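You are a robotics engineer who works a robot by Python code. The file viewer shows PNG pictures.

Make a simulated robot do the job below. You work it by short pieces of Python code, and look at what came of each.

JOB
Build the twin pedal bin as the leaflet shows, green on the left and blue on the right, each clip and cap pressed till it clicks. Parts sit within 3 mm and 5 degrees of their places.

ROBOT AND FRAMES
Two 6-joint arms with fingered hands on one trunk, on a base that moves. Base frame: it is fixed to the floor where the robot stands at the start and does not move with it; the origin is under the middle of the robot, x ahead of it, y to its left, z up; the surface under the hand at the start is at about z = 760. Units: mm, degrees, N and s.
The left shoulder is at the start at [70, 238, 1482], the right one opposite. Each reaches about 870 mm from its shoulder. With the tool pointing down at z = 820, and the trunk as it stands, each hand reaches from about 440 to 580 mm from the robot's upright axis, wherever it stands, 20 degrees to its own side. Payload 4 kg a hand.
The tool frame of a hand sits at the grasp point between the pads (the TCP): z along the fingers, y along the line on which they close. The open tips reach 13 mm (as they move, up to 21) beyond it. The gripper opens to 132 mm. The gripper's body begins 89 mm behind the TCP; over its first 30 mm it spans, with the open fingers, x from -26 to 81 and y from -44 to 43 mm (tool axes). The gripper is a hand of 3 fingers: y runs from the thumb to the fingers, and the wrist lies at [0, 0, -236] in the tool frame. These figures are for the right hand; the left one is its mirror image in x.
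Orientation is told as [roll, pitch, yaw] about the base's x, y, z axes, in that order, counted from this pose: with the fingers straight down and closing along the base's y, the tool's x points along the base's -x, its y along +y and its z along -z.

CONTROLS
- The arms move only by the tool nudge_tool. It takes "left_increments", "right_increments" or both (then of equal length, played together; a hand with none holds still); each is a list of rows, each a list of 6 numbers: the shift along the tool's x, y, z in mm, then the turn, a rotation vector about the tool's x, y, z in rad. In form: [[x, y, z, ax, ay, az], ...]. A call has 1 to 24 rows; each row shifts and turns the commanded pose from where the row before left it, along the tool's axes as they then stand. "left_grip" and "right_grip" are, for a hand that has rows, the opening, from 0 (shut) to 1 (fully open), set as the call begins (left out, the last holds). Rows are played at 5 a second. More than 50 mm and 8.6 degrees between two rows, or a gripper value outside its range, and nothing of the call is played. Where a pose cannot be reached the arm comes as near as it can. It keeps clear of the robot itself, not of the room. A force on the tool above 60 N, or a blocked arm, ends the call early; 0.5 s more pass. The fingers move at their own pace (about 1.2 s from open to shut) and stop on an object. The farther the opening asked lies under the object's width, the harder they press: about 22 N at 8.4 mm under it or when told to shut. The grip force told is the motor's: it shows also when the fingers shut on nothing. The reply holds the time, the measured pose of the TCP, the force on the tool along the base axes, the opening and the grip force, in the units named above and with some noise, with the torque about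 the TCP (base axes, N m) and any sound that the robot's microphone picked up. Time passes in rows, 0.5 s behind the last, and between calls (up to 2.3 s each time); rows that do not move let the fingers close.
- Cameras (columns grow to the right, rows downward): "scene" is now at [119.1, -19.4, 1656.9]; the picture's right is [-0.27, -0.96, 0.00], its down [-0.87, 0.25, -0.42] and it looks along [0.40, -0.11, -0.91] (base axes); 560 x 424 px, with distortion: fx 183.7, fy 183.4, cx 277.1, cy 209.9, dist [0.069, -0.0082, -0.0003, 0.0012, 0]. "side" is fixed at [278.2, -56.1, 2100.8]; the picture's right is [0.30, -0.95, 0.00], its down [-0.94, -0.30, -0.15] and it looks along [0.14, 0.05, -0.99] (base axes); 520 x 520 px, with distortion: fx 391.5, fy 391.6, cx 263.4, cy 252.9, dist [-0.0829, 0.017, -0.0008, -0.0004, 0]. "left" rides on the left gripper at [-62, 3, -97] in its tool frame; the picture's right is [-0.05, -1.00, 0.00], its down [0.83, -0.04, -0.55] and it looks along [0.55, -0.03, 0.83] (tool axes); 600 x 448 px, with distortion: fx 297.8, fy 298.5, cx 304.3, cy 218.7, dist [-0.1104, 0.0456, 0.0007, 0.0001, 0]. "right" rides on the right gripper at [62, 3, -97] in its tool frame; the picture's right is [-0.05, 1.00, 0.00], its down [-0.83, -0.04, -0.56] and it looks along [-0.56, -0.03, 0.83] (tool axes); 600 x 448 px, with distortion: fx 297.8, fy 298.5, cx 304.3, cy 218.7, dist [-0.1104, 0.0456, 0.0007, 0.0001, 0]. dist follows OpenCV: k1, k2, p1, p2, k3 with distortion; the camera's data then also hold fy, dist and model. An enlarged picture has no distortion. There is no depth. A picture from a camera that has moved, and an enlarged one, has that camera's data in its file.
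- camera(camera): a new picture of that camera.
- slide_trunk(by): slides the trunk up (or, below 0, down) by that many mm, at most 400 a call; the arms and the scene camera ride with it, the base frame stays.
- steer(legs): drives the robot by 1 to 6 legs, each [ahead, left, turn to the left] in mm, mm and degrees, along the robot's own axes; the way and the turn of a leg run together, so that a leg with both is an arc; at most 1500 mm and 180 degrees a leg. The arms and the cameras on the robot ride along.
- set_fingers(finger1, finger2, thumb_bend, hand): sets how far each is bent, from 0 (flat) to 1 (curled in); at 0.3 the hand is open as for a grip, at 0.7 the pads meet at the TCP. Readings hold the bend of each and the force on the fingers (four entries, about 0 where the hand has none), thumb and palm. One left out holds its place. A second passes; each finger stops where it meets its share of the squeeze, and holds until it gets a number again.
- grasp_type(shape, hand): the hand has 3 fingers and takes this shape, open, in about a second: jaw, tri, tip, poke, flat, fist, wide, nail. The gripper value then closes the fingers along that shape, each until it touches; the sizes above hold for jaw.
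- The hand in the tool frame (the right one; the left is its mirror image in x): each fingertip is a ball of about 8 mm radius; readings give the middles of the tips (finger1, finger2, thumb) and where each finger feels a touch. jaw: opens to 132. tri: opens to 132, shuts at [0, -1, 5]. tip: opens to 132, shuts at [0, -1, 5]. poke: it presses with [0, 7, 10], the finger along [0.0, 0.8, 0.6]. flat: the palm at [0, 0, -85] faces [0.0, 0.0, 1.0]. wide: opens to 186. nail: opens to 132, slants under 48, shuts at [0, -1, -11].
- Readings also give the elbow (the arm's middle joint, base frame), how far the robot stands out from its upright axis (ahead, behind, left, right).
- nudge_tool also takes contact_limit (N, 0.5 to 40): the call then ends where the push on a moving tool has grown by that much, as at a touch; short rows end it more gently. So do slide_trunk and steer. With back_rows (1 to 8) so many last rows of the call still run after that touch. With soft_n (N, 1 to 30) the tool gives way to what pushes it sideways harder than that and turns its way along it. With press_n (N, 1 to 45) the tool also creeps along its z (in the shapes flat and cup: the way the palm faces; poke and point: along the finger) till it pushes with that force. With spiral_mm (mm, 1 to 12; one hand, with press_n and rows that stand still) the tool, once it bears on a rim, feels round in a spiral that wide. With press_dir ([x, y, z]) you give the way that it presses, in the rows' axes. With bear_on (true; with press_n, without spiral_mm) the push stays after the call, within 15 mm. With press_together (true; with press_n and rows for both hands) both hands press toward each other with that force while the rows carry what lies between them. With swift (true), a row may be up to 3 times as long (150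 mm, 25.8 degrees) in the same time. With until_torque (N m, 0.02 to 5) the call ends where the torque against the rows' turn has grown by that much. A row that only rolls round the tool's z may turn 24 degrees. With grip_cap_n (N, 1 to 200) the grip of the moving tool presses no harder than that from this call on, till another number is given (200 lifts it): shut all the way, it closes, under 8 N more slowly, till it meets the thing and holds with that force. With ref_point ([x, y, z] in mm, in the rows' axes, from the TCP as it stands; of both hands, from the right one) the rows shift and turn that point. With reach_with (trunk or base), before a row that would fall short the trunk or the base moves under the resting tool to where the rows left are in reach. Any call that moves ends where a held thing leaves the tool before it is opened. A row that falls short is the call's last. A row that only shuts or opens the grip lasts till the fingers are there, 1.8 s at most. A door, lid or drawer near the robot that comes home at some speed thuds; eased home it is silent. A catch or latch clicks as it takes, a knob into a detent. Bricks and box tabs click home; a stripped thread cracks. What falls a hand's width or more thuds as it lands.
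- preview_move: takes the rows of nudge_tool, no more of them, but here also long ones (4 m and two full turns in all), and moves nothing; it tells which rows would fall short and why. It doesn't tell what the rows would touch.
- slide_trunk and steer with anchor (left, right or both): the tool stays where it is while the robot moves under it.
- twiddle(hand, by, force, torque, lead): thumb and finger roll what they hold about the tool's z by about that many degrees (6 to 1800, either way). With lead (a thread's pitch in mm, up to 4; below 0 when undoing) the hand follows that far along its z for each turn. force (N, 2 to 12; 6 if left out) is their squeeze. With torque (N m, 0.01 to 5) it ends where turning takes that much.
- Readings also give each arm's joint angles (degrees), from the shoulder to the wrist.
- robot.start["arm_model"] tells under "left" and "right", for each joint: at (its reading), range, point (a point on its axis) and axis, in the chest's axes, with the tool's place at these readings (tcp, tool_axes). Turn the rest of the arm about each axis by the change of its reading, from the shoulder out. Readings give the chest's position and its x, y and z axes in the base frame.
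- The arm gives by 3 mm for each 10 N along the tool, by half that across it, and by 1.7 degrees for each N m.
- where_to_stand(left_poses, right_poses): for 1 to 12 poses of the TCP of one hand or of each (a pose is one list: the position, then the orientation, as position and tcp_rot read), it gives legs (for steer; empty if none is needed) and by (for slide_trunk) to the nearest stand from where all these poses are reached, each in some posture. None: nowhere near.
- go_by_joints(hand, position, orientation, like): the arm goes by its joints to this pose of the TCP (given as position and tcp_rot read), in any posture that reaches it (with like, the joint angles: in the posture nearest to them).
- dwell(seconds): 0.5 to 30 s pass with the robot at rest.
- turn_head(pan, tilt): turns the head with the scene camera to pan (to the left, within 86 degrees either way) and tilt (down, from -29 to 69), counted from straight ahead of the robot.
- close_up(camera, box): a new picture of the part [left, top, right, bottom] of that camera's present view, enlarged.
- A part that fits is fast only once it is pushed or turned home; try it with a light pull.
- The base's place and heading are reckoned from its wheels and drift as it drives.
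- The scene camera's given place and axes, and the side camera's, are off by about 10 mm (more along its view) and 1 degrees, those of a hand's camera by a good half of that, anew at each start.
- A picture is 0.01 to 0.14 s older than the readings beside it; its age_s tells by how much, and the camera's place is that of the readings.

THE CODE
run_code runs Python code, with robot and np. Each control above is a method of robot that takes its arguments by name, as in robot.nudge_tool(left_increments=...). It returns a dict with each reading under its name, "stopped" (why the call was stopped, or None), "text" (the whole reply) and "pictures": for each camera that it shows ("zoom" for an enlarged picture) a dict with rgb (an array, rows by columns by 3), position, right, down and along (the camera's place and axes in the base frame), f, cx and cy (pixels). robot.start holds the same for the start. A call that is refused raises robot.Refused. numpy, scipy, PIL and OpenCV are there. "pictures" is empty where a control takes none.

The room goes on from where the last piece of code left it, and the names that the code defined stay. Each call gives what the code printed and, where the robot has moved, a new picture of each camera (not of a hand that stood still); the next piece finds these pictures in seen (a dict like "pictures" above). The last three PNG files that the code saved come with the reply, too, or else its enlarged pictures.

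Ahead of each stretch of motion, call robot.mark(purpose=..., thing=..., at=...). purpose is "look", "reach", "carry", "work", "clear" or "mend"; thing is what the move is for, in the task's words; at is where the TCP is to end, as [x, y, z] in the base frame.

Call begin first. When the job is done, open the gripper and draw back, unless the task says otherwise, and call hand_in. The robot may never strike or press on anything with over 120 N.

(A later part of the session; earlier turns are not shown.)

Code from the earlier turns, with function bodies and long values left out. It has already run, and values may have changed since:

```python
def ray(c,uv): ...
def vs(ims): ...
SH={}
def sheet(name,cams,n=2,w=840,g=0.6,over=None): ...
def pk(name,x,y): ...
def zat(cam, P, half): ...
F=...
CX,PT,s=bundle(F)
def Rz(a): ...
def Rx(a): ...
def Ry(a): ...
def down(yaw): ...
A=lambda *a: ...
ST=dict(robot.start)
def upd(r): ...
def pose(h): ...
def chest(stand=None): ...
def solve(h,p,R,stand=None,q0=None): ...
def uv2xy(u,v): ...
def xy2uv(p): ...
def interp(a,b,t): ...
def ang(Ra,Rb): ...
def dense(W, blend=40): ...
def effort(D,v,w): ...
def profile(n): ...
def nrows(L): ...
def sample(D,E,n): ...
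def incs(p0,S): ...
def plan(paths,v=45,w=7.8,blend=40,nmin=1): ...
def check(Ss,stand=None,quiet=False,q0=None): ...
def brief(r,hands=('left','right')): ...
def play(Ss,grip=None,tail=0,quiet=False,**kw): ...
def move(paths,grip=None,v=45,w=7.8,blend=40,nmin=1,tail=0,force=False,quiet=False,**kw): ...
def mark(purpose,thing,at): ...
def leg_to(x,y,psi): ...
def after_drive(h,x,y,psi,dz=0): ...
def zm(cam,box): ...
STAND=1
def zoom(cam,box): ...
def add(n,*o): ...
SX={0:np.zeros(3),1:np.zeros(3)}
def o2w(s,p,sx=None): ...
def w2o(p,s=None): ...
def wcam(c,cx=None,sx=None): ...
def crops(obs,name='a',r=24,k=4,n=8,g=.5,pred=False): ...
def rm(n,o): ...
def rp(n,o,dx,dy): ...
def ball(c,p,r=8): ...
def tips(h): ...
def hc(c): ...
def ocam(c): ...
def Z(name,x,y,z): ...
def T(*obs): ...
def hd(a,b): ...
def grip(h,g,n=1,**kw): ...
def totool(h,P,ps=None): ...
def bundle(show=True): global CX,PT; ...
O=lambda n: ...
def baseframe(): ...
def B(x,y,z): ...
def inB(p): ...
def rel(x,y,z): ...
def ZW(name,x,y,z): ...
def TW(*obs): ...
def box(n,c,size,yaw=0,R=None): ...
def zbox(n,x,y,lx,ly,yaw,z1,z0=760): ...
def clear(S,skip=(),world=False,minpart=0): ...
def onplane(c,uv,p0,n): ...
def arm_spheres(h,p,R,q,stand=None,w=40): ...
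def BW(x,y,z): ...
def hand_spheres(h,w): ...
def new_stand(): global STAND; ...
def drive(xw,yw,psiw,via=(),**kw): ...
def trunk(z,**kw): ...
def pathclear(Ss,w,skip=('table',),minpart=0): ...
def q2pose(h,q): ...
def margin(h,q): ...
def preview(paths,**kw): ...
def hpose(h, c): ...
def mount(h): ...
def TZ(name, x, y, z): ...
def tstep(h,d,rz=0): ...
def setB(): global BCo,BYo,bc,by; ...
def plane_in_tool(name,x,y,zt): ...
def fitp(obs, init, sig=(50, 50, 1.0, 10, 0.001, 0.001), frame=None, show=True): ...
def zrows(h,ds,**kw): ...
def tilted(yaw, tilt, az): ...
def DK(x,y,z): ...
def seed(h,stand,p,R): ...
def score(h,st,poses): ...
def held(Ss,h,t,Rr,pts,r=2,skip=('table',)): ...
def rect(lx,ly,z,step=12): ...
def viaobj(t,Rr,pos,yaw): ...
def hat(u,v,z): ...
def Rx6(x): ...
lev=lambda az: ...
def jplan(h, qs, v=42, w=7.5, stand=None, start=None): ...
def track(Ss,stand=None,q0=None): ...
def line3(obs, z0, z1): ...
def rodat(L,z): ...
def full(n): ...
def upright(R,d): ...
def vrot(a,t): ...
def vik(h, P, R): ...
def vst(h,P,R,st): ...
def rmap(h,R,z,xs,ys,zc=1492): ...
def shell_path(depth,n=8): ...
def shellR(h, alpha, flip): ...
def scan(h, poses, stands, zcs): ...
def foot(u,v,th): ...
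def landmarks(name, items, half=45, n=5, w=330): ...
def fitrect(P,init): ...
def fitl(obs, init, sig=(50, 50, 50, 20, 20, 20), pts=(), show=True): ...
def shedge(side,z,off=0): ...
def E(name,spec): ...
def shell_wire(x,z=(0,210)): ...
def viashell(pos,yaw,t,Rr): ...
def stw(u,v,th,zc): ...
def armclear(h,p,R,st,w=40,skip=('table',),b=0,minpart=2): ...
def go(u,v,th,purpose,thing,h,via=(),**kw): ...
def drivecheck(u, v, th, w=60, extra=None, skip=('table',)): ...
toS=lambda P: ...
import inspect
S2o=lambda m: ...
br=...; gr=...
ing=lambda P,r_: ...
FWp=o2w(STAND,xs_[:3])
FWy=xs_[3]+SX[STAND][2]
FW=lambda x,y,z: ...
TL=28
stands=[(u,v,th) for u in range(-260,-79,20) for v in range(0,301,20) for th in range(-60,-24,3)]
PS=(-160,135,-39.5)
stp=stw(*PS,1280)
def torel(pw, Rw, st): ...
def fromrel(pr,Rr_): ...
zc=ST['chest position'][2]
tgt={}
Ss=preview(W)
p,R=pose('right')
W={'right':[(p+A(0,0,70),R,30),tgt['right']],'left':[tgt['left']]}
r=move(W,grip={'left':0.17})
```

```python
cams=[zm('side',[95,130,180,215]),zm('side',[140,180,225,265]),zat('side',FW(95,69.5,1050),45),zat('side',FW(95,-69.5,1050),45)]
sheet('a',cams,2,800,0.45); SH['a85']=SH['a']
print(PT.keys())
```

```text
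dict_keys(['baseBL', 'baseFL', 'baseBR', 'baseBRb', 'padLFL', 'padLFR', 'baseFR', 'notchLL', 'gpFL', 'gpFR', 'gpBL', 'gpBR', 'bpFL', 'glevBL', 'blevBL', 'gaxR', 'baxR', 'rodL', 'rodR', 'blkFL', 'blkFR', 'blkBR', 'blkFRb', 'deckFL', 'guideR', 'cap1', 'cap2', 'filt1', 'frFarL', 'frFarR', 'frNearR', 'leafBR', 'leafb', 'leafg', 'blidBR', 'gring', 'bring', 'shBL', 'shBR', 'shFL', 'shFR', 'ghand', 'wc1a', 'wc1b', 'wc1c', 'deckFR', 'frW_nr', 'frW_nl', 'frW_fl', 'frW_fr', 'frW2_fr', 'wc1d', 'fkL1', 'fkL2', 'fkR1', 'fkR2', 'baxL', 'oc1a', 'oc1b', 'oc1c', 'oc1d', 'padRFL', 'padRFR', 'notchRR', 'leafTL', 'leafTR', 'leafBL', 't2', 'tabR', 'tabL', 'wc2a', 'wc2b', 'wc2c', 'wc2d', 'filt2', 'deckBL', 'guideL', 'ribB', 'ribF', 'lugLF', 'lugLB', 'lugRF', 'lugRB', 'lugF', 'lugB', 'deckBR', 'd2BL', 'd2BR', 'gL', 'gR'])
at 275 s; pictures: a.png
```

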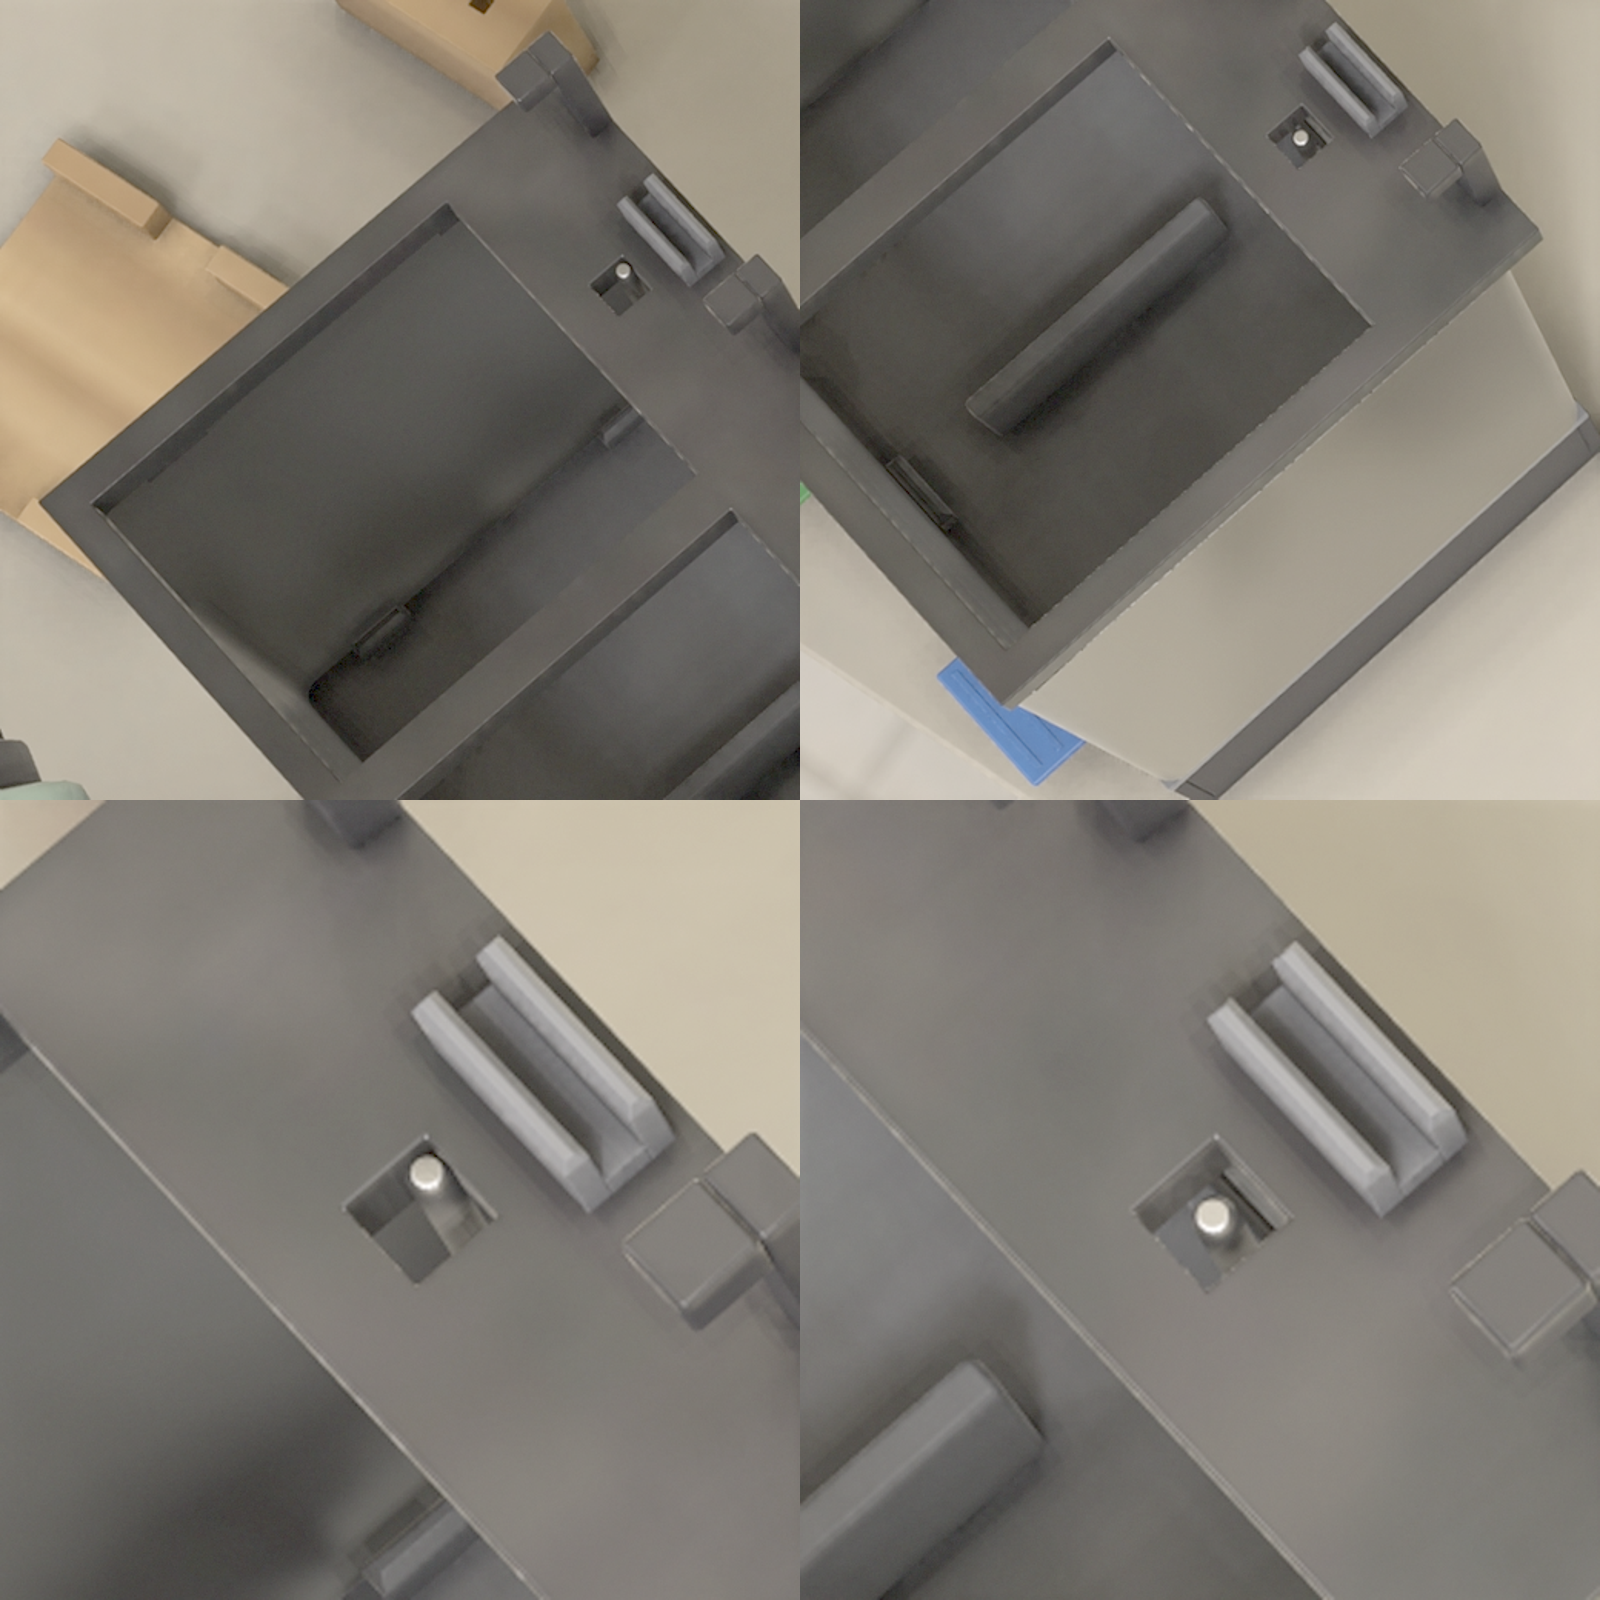

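```python
FO=lambda x,y,z: w2o(FW(x,y,z))
cams=[zm('right',[340,280,500,448]),zat('scene',FO(60,60,960),110)]
sheet('a',cams,2,800,0.35); SH['a86']=SH['a']
inF=lambda Pw: np.r_[(Rz(FWy).T@(np.array(Pw)-A(FWp[0],FWp[1],0)))]
for n in ('gL','gR','guideL','guideR','baseFL','baseFR'): print(n,inF(PT[n]))
for nm,pts,z in (('holeL',[(345,1208),(425,1137),(497,1218),(417,1283)],1047),('holeR',[(1132,1210),(1215,1137),(1295,1218),(1210,1292)],1047),('rodL',[(427,1172)],1044),('rodR',[(1213,1217)],1044)):
    print(nm,np.mean([inF(ZW('a85',x,y,z)) for x,y in pts],0))
```

```text
gL [ 77.7  71.5 869.8]
gR [ 79.4 -68.  869.8]
guideL [388.2 280.9 818.7]
guideR [412.1 143.5 818.7]
baseFL [-101.2  138.3  818.3]
baseFR [ -96.3 -139.8  818.5]
holeL [  77.5   70.5 1047. ]
holeR [  78.8  -69.4 1047. ]
rodL [  81.7   75.4 1044. ]
rodR [  78.7  -68.6 1044. ]
at 275 s; pictures: a.png
```

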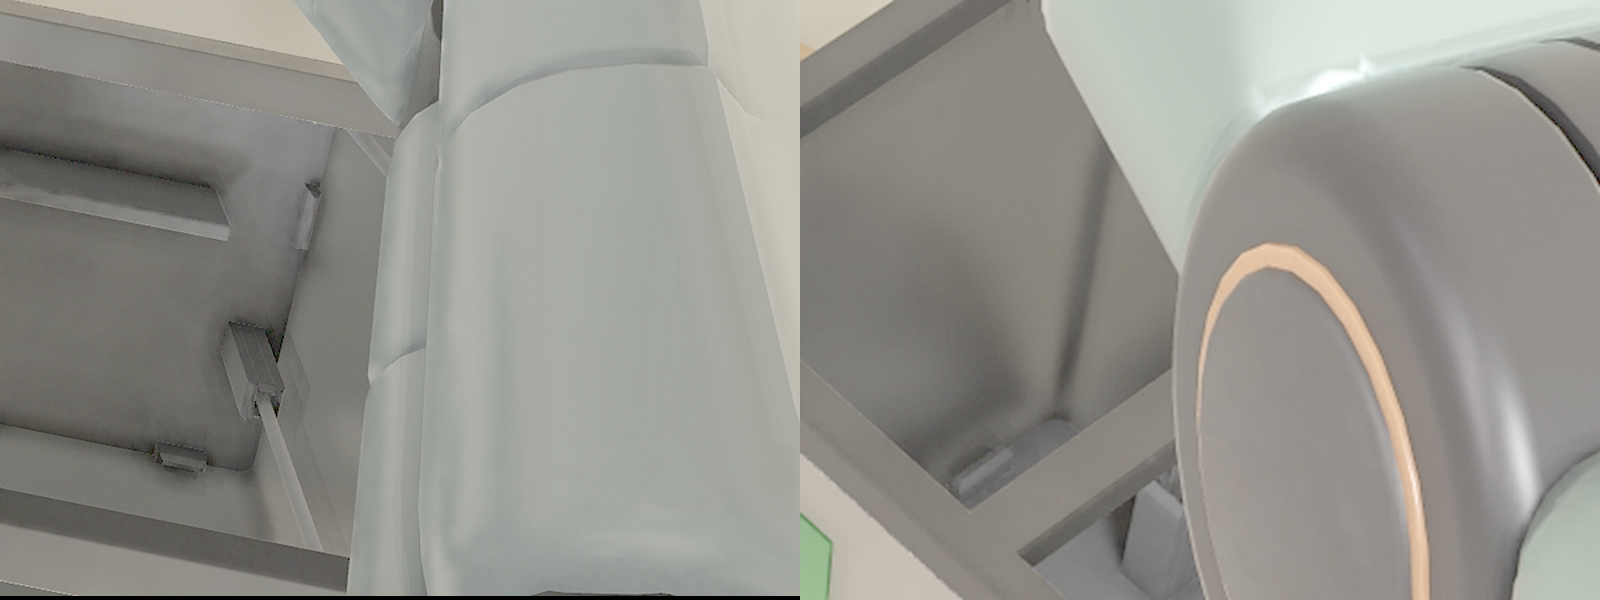

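```python
print(ST['time'],ST['robot x, y, heading'],ST['chest position'],STAND)
drivecheck(*PS,w=32)
# frame corners as new landmarks (side camera)
FC={'fFL':(-99,139.4),'fFR':(-99,-139.4),'fBR':(111.2,-139.4),'wLFL':(-87.6,128),'wLBL':(55.5,128),'wRBL':(55.5,-8),'wRBR':(55.5,-128),'wRFR':(-87.6,-128)}
px={'fFL':(41,499),'wLFL':(92,505),'wLBL':(447,203),'wRBL':(1110,38),'wRBR':(1372,323),'fBR':(1537,230),'fFR':(1003,703),'wRFR':(1004,650)}
for n in px: print(n,inF(ZW('a85',*px[n],1047)),FC[n])
```

```text
275.3 [-197.1, 227.1, 38.5] [-189.1, 229.2, 1478.2] 7
drive clearance [(('left', 'posts'), (47, 0, np.float64(0.5))), (('right', 'posts'), (48, 0, np.float64(0.17))), (('left', 'bin'), (99, 0, np.float64(0.5))), (('right', 'bin'), (100, 0, np.float64(0.08))), (('left', 'gb'), (171, 0, np.float64(1.0)))]
fFL [ -98.8  139.  1047. ] (-99, 139.4)
wLFL [ -88.4  126.9 1047. ] (-87.6, 128)
wLBL [  55.   128.1 1047. ] (55.5, 128)
wRBL [  56.5   -7.4 1047. ] (55.5, -8)
wRBR [  57.  -126.5 1047. ] (55.5, -128)
fBR [ 111.9 -138.3 1047. ] (111.2, -139.4)
fFR [ -97.4 -139.7 1047. ] (-99, -139.4)
wRFR [ -87.  -127.9 1047. ] (-87.6, -128)
at 275 s; pictures: none, as the robot has not moved
```

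```python
for n in px: F[n]=[('a85',*px[n])]; PT[n]=ZW('a85',*px[n],1047)
r=go(*PS,'reach','green and blue buckets','left')
```

```text
legs [[102.5, -51.9, -91.7]] -> [-104.5, 164.2, -50.5]
t=279.9 stop=None
 left p=[599.6, -237.2, 1166.3] rpy=[0.3, -28.0, -10.1] F=[0.5, 0.6, 0.7] M=[-0.01, -0.01, 0.0] w=31.7 gf=0.1 ff=[0.0, 0.0, 0.0, 0.0, 0.0, 0.0] q=[58, -3, 0, 46, -20, -82, 131]
 right p=[267.4, -512.1, 1167.4] rpy=[0.0, 28.0, 167.6] F=[-0.6, 0.3, -0.2] M=[-0.01, -0.01, -0.04] w=32.5 gf=0.1 ff=[0.1, 0.0, 0.0, 0.1, 0.0, 0.0] q=[57, -2, 0, 48, 15, -81, 54]
stand uv [-151.6  131.9] -36.81168802666899
at 280 s; pictures: scene, right, left, side
```

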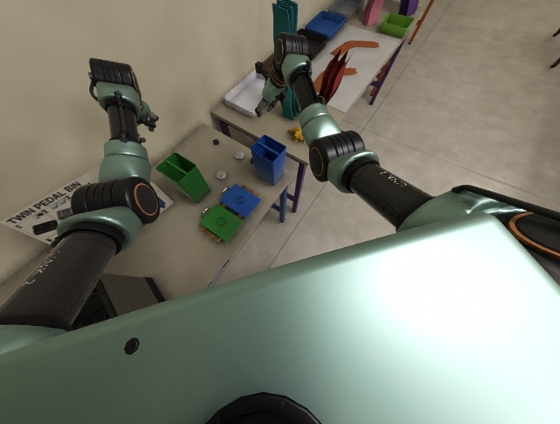

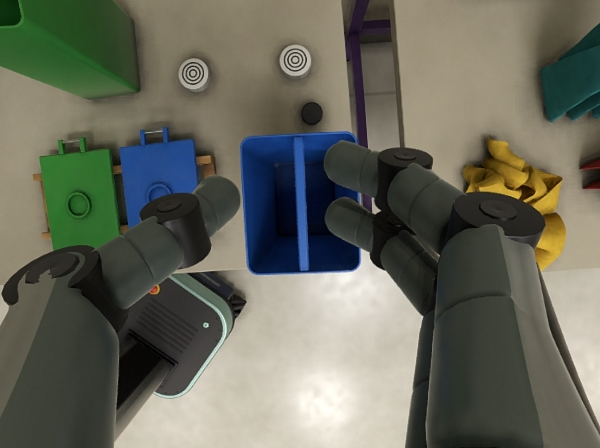

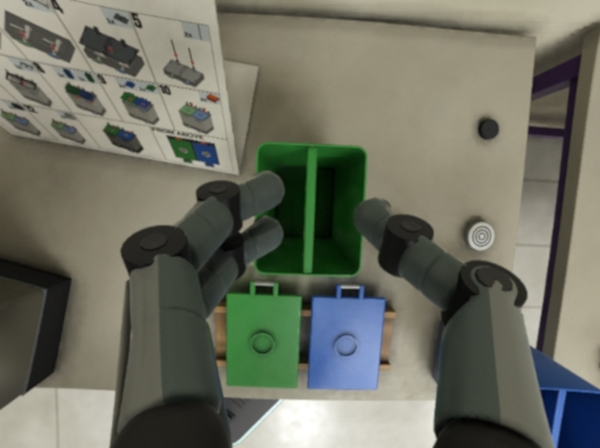

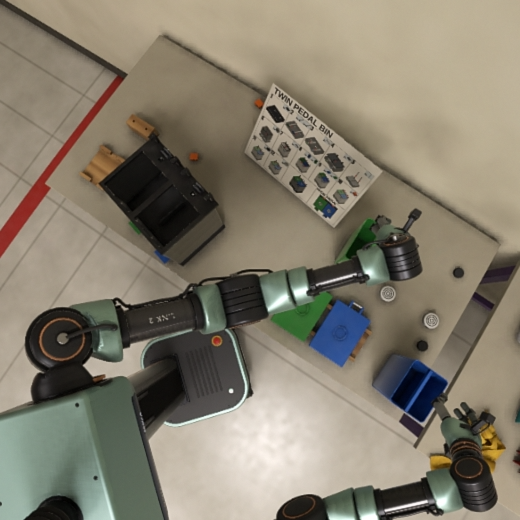

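```python
landmarks('a87',[('left','leafBR'),('left','gring'),('left','bring'),('left','filt1'),('left','cap2'),('left','leafg'),('right','gring'),('right','cap1'),('right','cap2'),('right','filt2'),('scene','gring'),('scene','bring'),('scene','cap1'),('scene','cap2'),('scene','filt1'),('scene','leafTL')],n=4,w=420)
print({n:PT[n] for n in ('cap1','cap2','filt1','filt2','gring','bring')})
```

```text
{'cap1': array([ 458.8, -430.5,  777.1]), 'cap2': array([ 417.4, -598. ,  777.2]), 'filt1': array([ 605.6, -651.3,  767.7]), 'filt2': array([ 327.1, -595.9,  767.7]), 'gring': array([ 322.5, -164.4,  796.4]), 'bring': array([ 282.7, -310.3,  796.6])}
at 280 s; pictures: a.png
```

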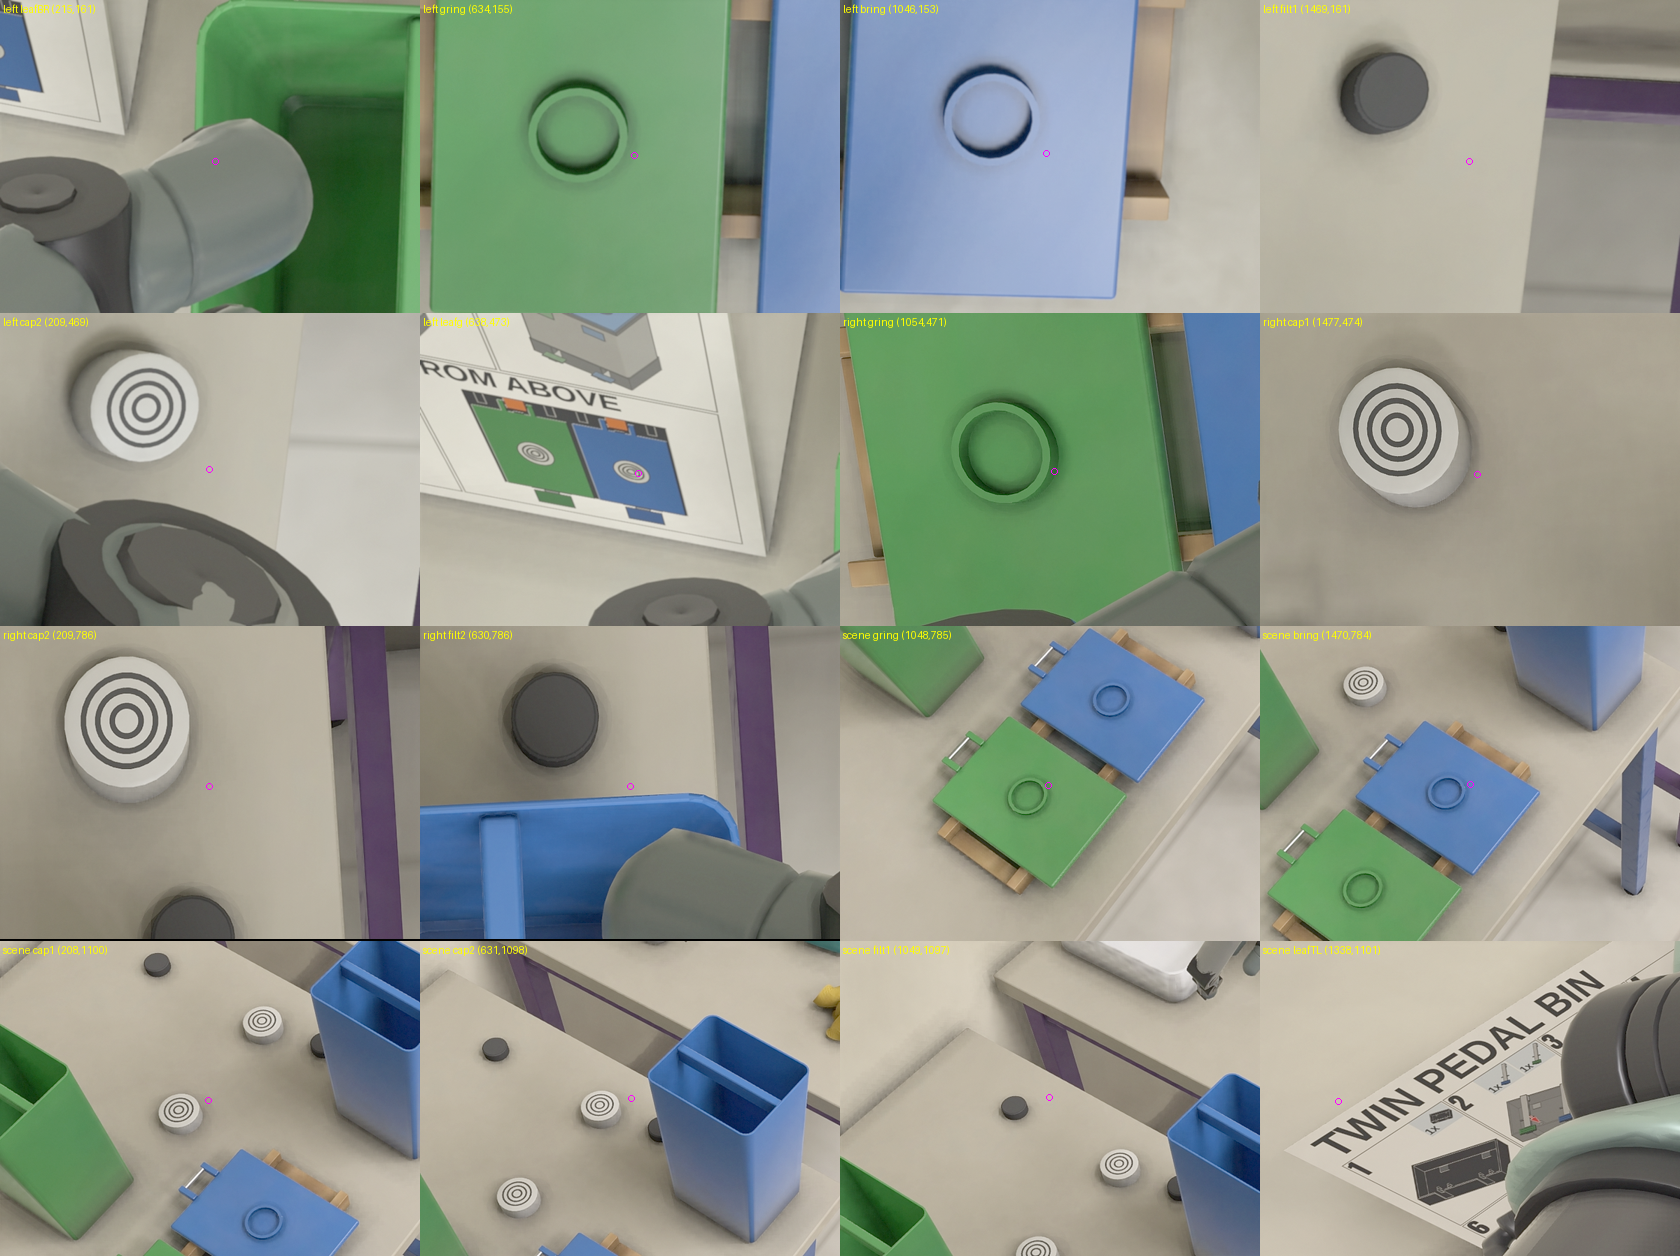

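```python
a='a87'
add('leafBR',(a,125,135)); add('gring',(a,578,134),(a,1001,453),(a,1028,797)); add('bring',(a,991,118),(a,1111,700),(a,1445,793))
add('filt1',(a,1394,89),(a,1014,1106)); add('cap2',(a,147,408),(a,126,721),(a,600,1105)); add('cap1',(a,1397,430),(a,179,1110)); add('filt2',(a,556,715)); add('leafg',(a,535,454)); add('leafb',(a,631,471)); add('leafTL',(a,1284,1149))
bundle(); setB()
GO=w2o(A(gr[0],gr[1],972)); BO=w2o(A(br[0],br[1],972)); print(GO,BO)
cams=[zat('left',GO,110),zat('right',BO,110),zat('scene',GO,110),zat('scene',BO,110)]
sheet('a',cams,2,800,0.55); SH['a88']=SH['a']
```

```text
side [-6.5 -3.1  2.6 -0.5 -0.3 -0.8] +- [1.4 1.6 0.8 0.1 0.1 0.1]
scene [ 5.8 -4.4 -3.9  0.2 -0.6  0.1] +- [0.7 0.9 0.7 0.1 0.  0. ]
left [ -6.5  -2.8 -12.8   0.    0.3   0.4] +- [0.4 0.5 0.5 0.1 0.1 0. ]
right [7.8 4.5 8.3 0.3 0.2 0.3] +- [0.5 0.7 0.6 0.1 0.1 0.1]
stand 8 [-7.8  1.2 -4.6] rms 0.78 pose noise max [0.5 0.4 0.9 0.1 0.1 0.1]
 outlier ('leafb', ('a18', 516, 129)) [3.1 0.5]
 outlier ('deckBL', ('a27', 152, 326)) [-0.7  4. ]
 outlier ('blkFR', ('b0', 1439, 428)) [-1.  -3.6]
 outlier ('lugB', ('a30', 447, 57)) [0.3 3.1]
 outlier ('ghand', ('a1', 188, 459)) [-1.9 -2.4]
 outlier ('leafTL', ('a17', 174, 58)) [ 0.1 -3.6]
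 outlier ('gring', ('a19', 586, 1190)) [1.  3.1]
 outlier ('bring', ('a2', 1239, 953)) [2.3 2.6]
[ 590.3 -239.9  972. ] [ 258.6 -510.6  972. ]
at 280 s; pictures: a.png
```

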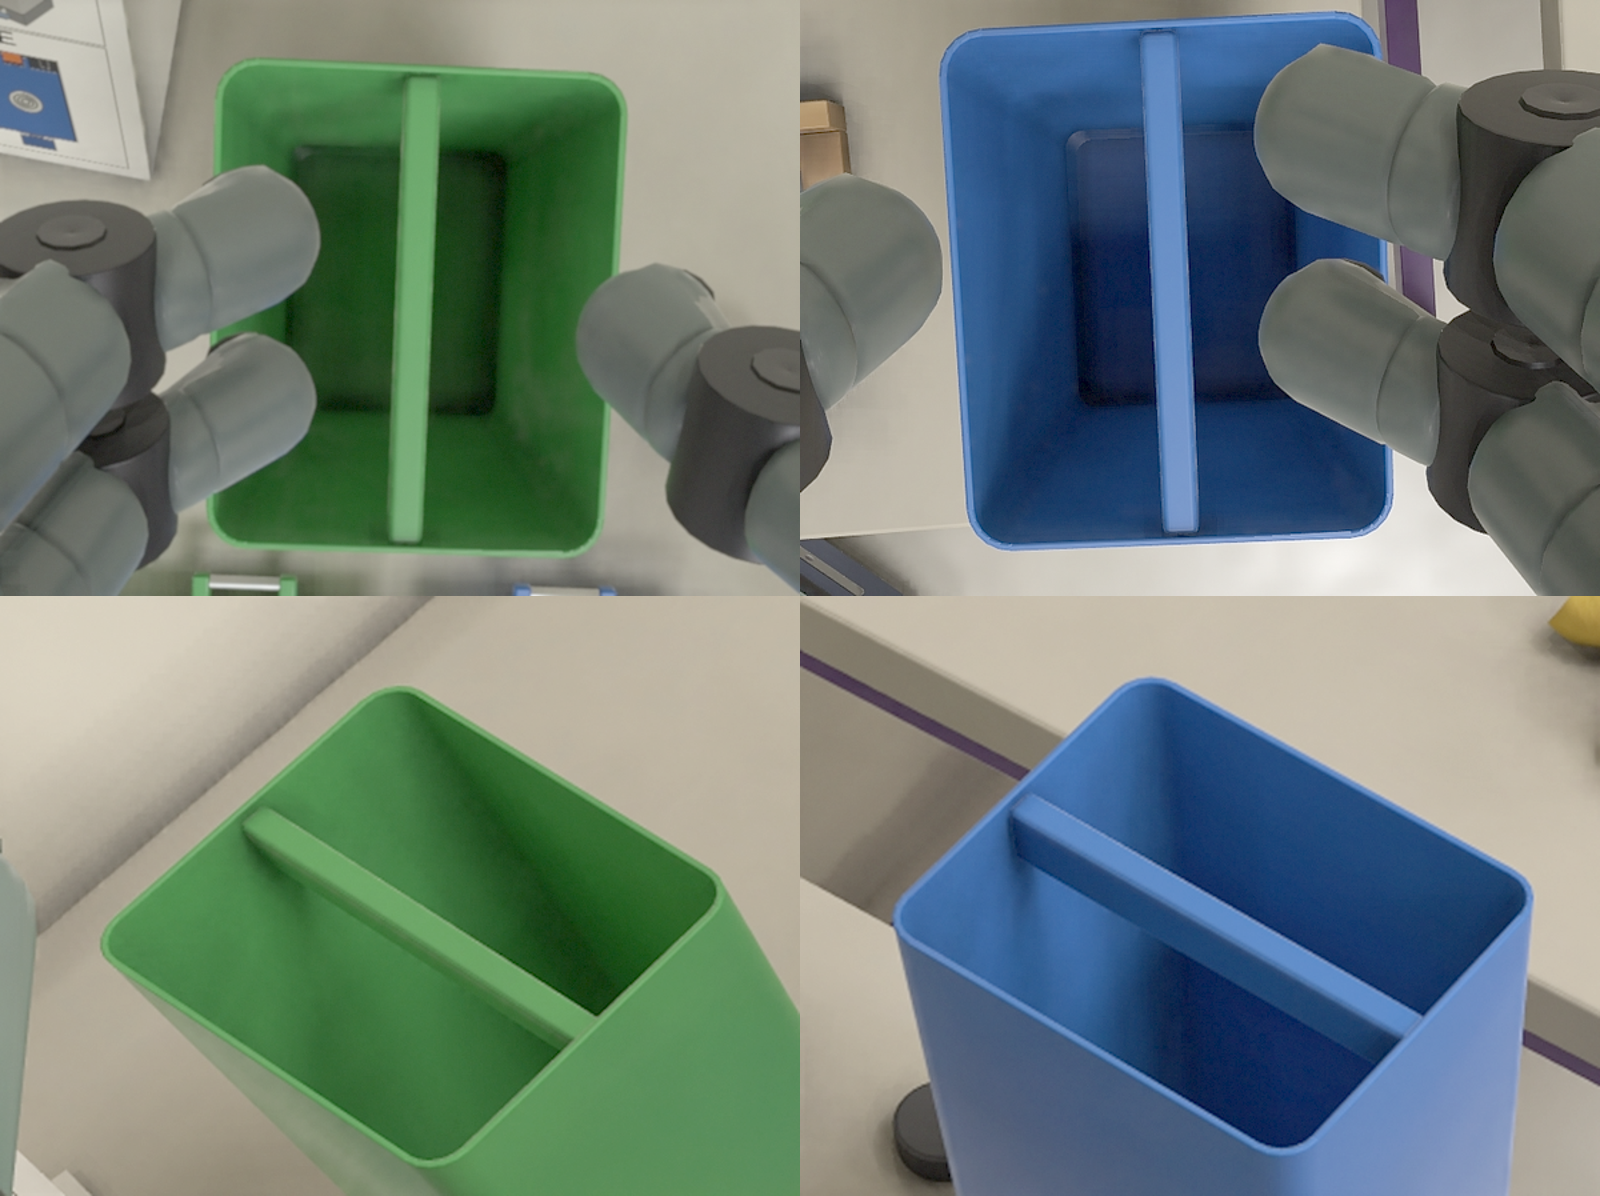

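```python
a='a88'
print('green bar far',T((a,422,78),(a,257,815)),'blue bar far',T((a,1160,35),(a,1026,803)))
def bedges(lx,ly,z=0):
    return dict(L=((-lx/2,ly/2,z),(lx/2,ly/2,z)),R=((-lx/2,-ly/2,z),(lx/2,-ly/2,z)),F=((-lx/2,-ly/2,z),(-lx/2,ly/2,z)),B=((lx/2,-ly/2,z),(lx/2,ly/2,z)))
e=bedges(139.5,117)
og=E(a,[(e['L'],[(215,105),(214,180),(206,500)]),(e['R'],[(628,115),(620,260),(604,510)]),(e['B'],[(260,58),(590,72)]),(e['F'],[(250,548),(560,555)])])+E(a,[(e['B'],[(115,922),(370,695)]),(e['R'],[(420,692),(705,868)]),(e['L'],[(115,962),(410,1160)]),(e['F'],[(455,1160),(715,908)])])
xg=fitl(og,(*GO[:2],976,gr[2]-SX[STAND][2],0,0),sig=(50,50,50,20,.05,.05))
ob=E(a,[(e['L'],[(940,80),(968,510)]),(e['R'],[(1380,45),(1393,490)]),(e['B'],[(990,28),(1330,12)]),(e['F'],[(1015,551),(1350,537)])])+E(a,[(e['B'],[(905,897),(1120,688)]),(e['R'],[(1175,683),(1515,876)]),(e['L'],[(908,938),(1258,1148)]),(e['F'],[(1310,1146),(1525,918)])])
xb=fitl(ob,(*BO[:2],976,br[2]-SX[STAND][2],0,0),sig=(50,50,50,20,.05,.05))
for z in (970,972,974): 
    print(z,[Rx6(xg).T@(Z(a,x,y,z)-xg[:3]) for x,y in [(405,100),(439,100),(390,520),(423,520)]])
    print(z,[Rx6(xb).T@(Z(a,x,y,z)-xb[:3]) for x,y in [(1141,60),(1179,60),(1163,510),(1198,510)]])
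def onplane(o,P0,n):
    c,uv=pk(*o); c=ocam(c); d=ray(c,uv); return c['position']+d*((P0-c['position'])@n)/(d@n)
nb=Rx6(xb)[:,1]
print('blue bar side',[Rx6(xb).T@(onplane((a,x,y),xb[:3]+5*nb,nb)-xb[:3]) for x,y in [(1013,814),(1018,852),(1200,922),(1200,957),(1380,1030),(1375,1058)]])
```

```text
green bar far (array([ 655.9, -252.1,  976. ]), [1.382671964246874, 1.3826719642468805]) blue bar far (array([ 323.6, -526.3,  975.3]), [0.28522048016052043, 0.2852204801605885])
fit [ 590.3 -239.8  978.5  -10.     0.     0. ] +- [0.3 0.2 0.4 0.2 0.1 0.1] 
 res [-0.3, -0.1, -0.6, -0.4, -0.3, -0.9, 0.7, 0.5, -0.5, -0.0, -0.8, -0.1, 0.5, 0.0, 2.1, 1.7, -0.3, 0.2]
fit [ 258.5 -510.9  978.1  -12.8   -0.     0. ] +- [0.2 0.2 0.4 0.2 0.1 0.1] 
 res [0.2, 0.5, -0.5, -0.1, 0.7, 0.6, -0.8, -0.4, 0.0, 0.3, -0.4, -1.5, 0.8, 0.3, -0.1, -0.5]
970 [array([61.5,  5.1, -8.5]), array([61.9, -4.8, -8.5]), array([-63. ,   5. ,  -8.5]), array([-62.7,  -4.9,  -8.5])]
970 [array([61.6,  5.2, -8.1]), array([61.2, -5.1, -8.1]), array([-62.7,   4.8,  -8.1]), array([-63.1,  -5. ,  -8.1])]
972 [array([61.2,  5.2, -6.5]), array([61.6, -4.6, -6.5]), array([-62.4,   5.1,  -6.5]), array([-62.1,  -4.8,  -6.5])]
972 [array([61.3,  5.1, -6.1]), array([60.9, -5.1, -6.1]), array([-62.2,   4.7,  -6.1]), array([-62.6,  -5. ,  -6.1])]
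974 [array([61. ,  5.2, -4.5]), array([61.4, -4.5, -4.5]), array([-61.9,   5.2,  -4.5]), array([-61.6,  -4.6,  -4.5])]
974 [array([61. ,  5. , -4.1]), array([60.5, -5.2, -4.1]), array([-61.7,   4.6,  -4.1]), array([-62.1,  -5.1,  -4.1])]
blue bar side [array([66.5,  5. , -2.2]), array([ 66.7,   5. , -16.5]), array([ 1.2,  5. , -2.4]), array([  2.2,   5. , -16.4]), array([-59.4,   5. ,  -4.2]), array([-57.6,   5. , -16.3])]
at 280 s; pictures: none, as the robot has not moved
```

```python
for h,x in (('left',xg),('right',xb)):
    p,R=pose(h); print(h,Rx6(x).T@(p-x[:3]), (Rx6(x).T@R))
p,R=pose('left')
mark('reach','green and blue buckets',p+A(0,0,-160))
r=trunk(ST['chest position'][2]-160); brief(r)
GO=xg[:3]-A(0,0,2); BO=xb[:3]-A(0,0,2)
cams=[full('left'),full('right'),zat('scene',GO+A(0,0,15),80),zat('scene',BO+A(0,0,15),80)]
sheet('a',cams,2,800,0.55); SH['a89']=SH['a']
```

```text
left [  8.7   4.2 187.8] [[-0.9 -0.   0.5]
 [ 0.   1.   0. ]
 [-0.5  0.  -0.9]]
right [  9.    0.9 189.3] [[ 0.9  0.   0.5]
 [ 0.  -1.   0. ]
 [ 0.5  0.  -0.9]]
chest [-101.7, 162.1, 1318.3] None
t=282.4 stop=None
 left p=[598.8, -236.9, 1007.2] rpy=[0.2, -28.1, -10.1] F=[-0.5, -0.8, -0.3] M=[-0.01, -0.03, 0.05] w=31.7 gf=0.0 ff=[0.1, 0.1, 0.0, 0.1, 0.1, 0.1] q=[58, -3, 0, 46, -20, -82, 131]
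 right p=[267.1, -511.7, 1008.2] rpy=[0.0, 28.0, 167.6] F=[-0.2, 0.0, 0.4] M=[0.0, -0.03, 0.02] w=32.5 gf=0.0 ff=[0.0, 0.1, 0.0, 0.0, 0.1, 0.0] q=[57, -2, 0, 48, 15, -81, 54]
at 282 s; pictures: scene, right, left, side, a.png
```

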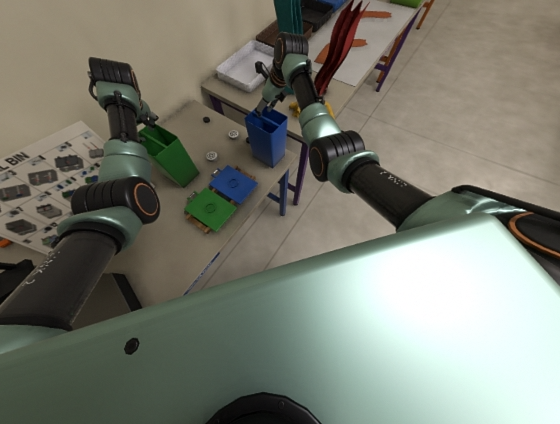

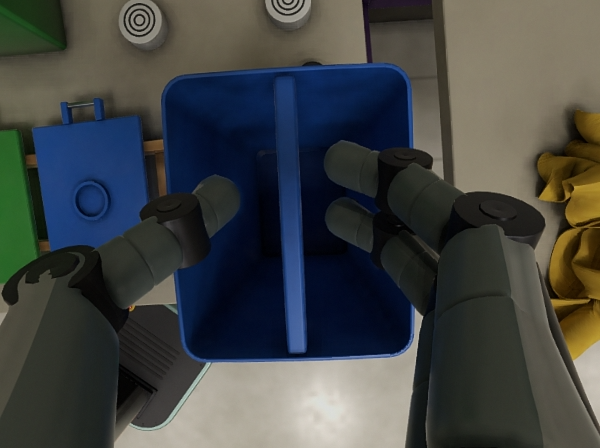

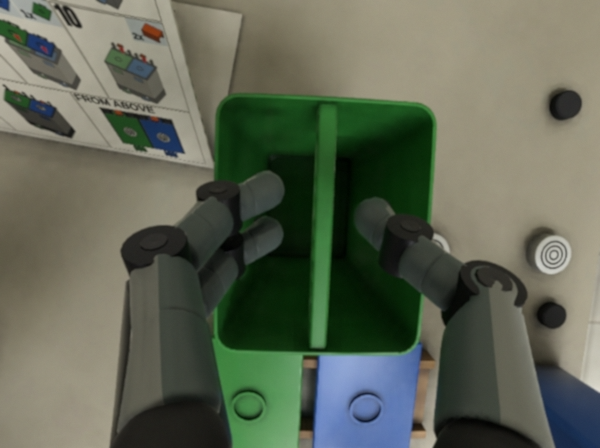

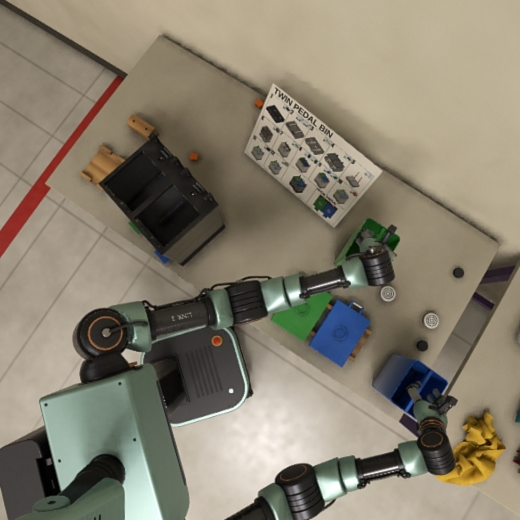

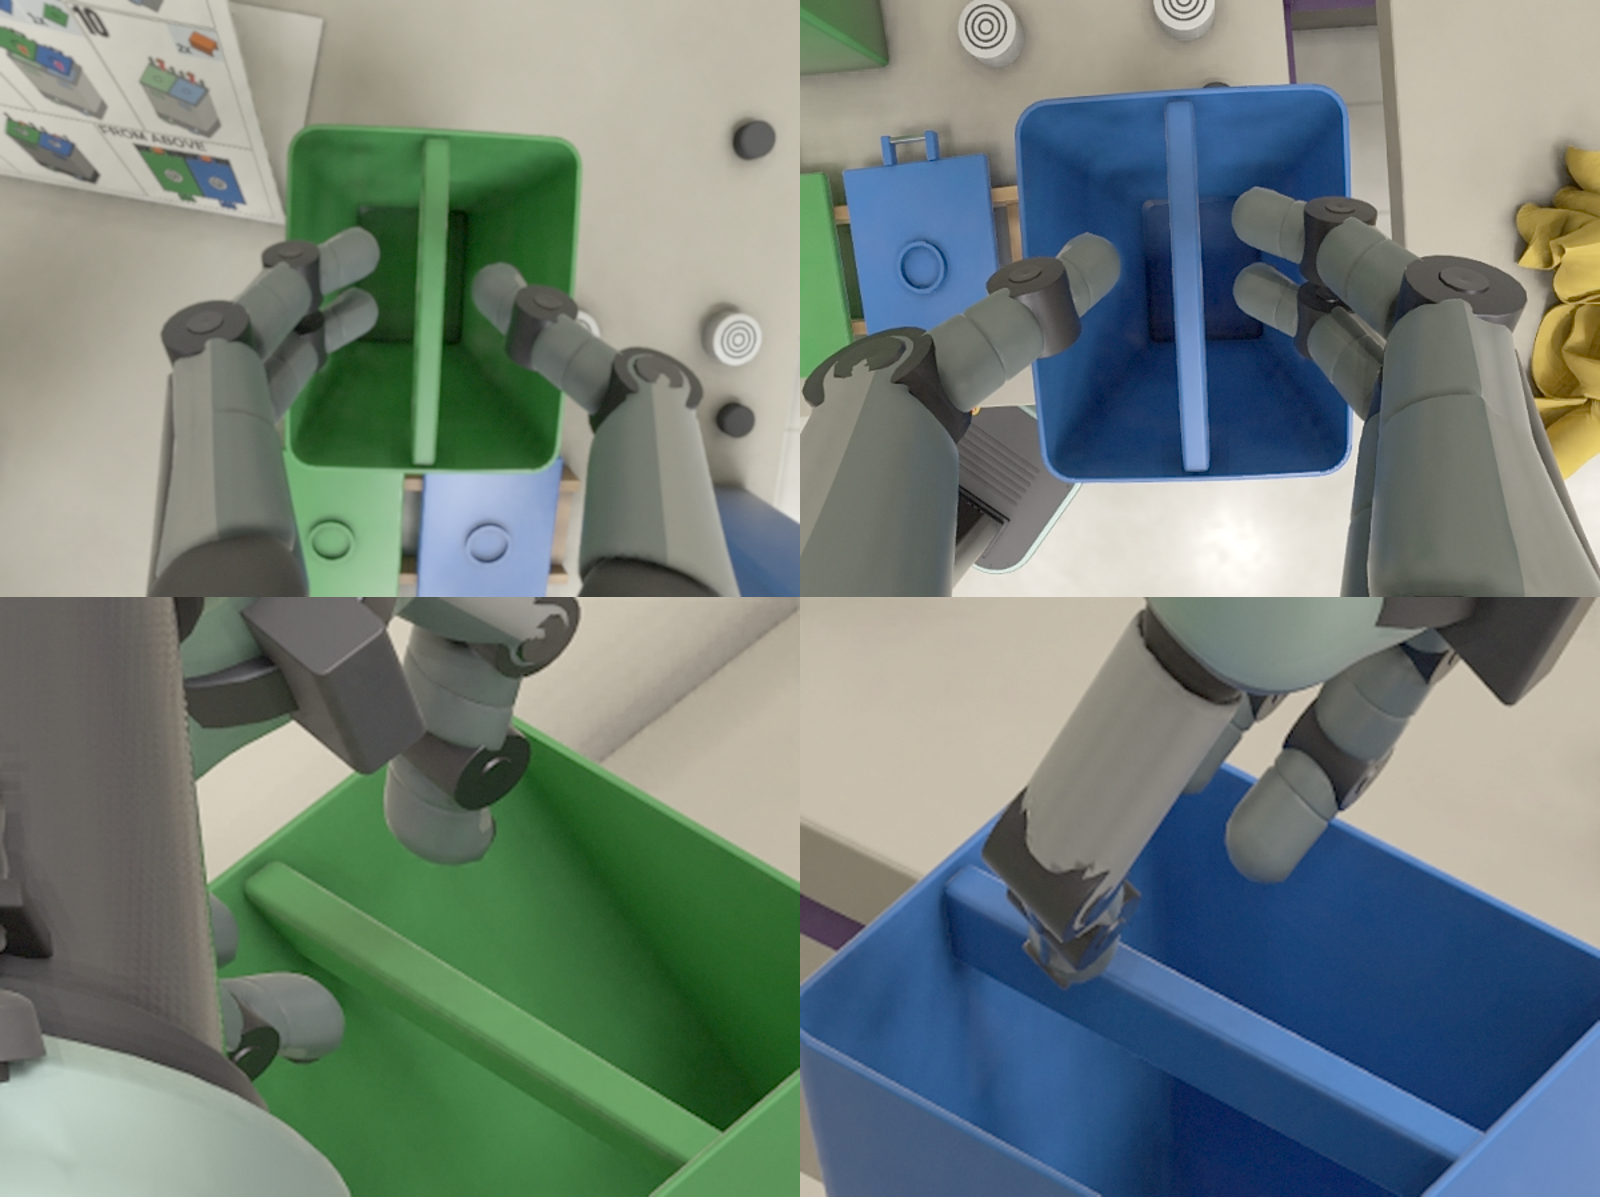

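```python
a='a89'
og2=E(a,[(e['L'],[(288,150),(287,230),(286,440)]),(e['R'],[(582,160),(576,260),(561,440)]),(e['B'],[(315,124),(440,127),(555,136)]),(e['F'],[(315,469),(420,472),(530,473)])])
xg2=fitl(og2,xg,sig=(50,50,50,20,.05,.05))
ob2=E(a,[(e['L'],[(1015,130),(1020,250),(1040,450)]),(e['R'],[(1349,120),(1351,185),(1353,440)]),(e['B'],[(1050,97),(1180,87),(1310,84)]),(e['F'],[(1075,481),(1200,482),(1320,476)])])
xb2=fitl(ob2,xb,sig=(50,50,50,20,.05,.05))
def tipsO(h):
    p,R=pose(h); return [p+R@np.array(t) for t in ST[h+'_fingertips']]
print('L thumb',T((a,500,292),(a,440,815)),tipsO('left')[2])
print('L near finger',T((a,350,315),(a,300,1016)),tipsO('left')[:2])
print('R near finger',T((a,1260,290),(a,1265,843)),tipsO('right')[:2])
print('green bar far',T((a,437,140),(a,262,872)),'blue',T((a,1180,103),(a,962,872)))
```

```text
fit [ 589.3 -241.7  978.7  -10.     0.     0. ] +- [0.3 0.2 0.4 0.2 0.1 0.1] 
 res [0.3, 0.6, 0.3, -0.5, -0.5, -0.3, 0.1, 0.8, 0.2, -0.2, -0.3, -0.5]
fit [ 259.  -510.5  978.8  -12.9   -0.     0. ] +- [0.2 0.2 0.4 0.2 0.1 0.1] 
 res [0.6, -0.1, 0.4, -0.5, -0.4, 0.1, 0.3, 0.6, -0.1, 0.1, -0.7, -0.2]
L thumb (array([ 595.5, -262.5, 1004.8]), [0.6594803071637695, 0.65948030716388]) [ 595.8 -262.4 1003.4]
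L near finger (array([ 593.7, -212.3,  998.6]), [0.4158820764539589, 0.4158820764537619]) [array([ 614.8, -217.3, 1008.6]), array([ 594.4, -212. ,  997.2])]
R near finger (array([ 255.7, -533.7,  998. ]), [0.003697661187507032, 0.0036976611876090516]) [array([ 274.6, -537.5, 1008.8]), array([ 254.1, -533. ,  998.2])]
green bar far (array([ 654.4, -252.5,  977.1]), [0.27444572741898626, 0.27444572741896484]) blue (array([ 323. , -525.5,  977. ]), [0.09268259395913875, 0.09268259395907247])
at 282 s; pictures: none, as the robot has not moved
```

```python
TL=25
gp={}
for h,x,yw in (('left',xg2,0),('right',xb2,-180)):
    R=tilted(x[3]+yw,TL,x[3]); c=A(x[0],x[1],969.2); gp[h]=(c-R@A(0,-0.5,4.4),R); print(h,gp[h][0])
mark('reach','green and blue buckets',gp['left'][0])
r=move({h:[(gp[h][0]+A(0,0,20),gp[h][1],8),gp[h]] for h in gp},v=12,tail=1)
for h,x in (('left',xg2),('right',xb2)): print(h,[Rx6(x).T@(t-x[:3]) for t in tipsO(h)])
cams=[full('left'),full('right'),zat('scene',GO,60),zat('scene',BO,60)]
sheet('a',cams,2,800,0.55); SH['a90']=SH['a']
```

```text
left [ 587.5 -240.9  973.2]
right [ 257.1 -510.6  973.2]
t=284.6 stop=None
 left p=[587.5, -242.0, 972.3] rpy=[0.0, -24.9, -10.1] F=[0.0, -0.4, 0.0] M=[-0.01, -0.01, 0.04] w=31.7 gf=0.1 ff=[0.0, 0.0, 0.0, 0.0, 0.0, 0.0] q=[58, -3, 0, 39, -18, -79, 133]
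 right p=[259.5, -511.6, 973.5] rpy=[0.1, 24.9, 167.3] F=[0.1, 0.9, -0.6] M=[0.0, 0.03, 0.01] w=32.5 gf=0.0 ff=[0.0, 0.1, 0.0, 0.0, 0.0, 0.0] q=[56, -2, 0, 43, 13, -79, 54]
 NOTE left joints allow a turn about the tool's z of: [300.0, -30.0] | right joints allow a turn about the tool's z of: [110.0, -220.0]
left [array([10.7, 21.5, -5.7]), array([-10.9,  23.1, -16. ]), array([ -0.5, -26.3, -10.2])]
right [array([ 13.6, -24.5,  -5.4]), array([ -8. , -24.6, -14.8]), array([ 2.6, 24.4, -8.9])]
at 285 s; pictures: scene, right, left, side, a.png
```

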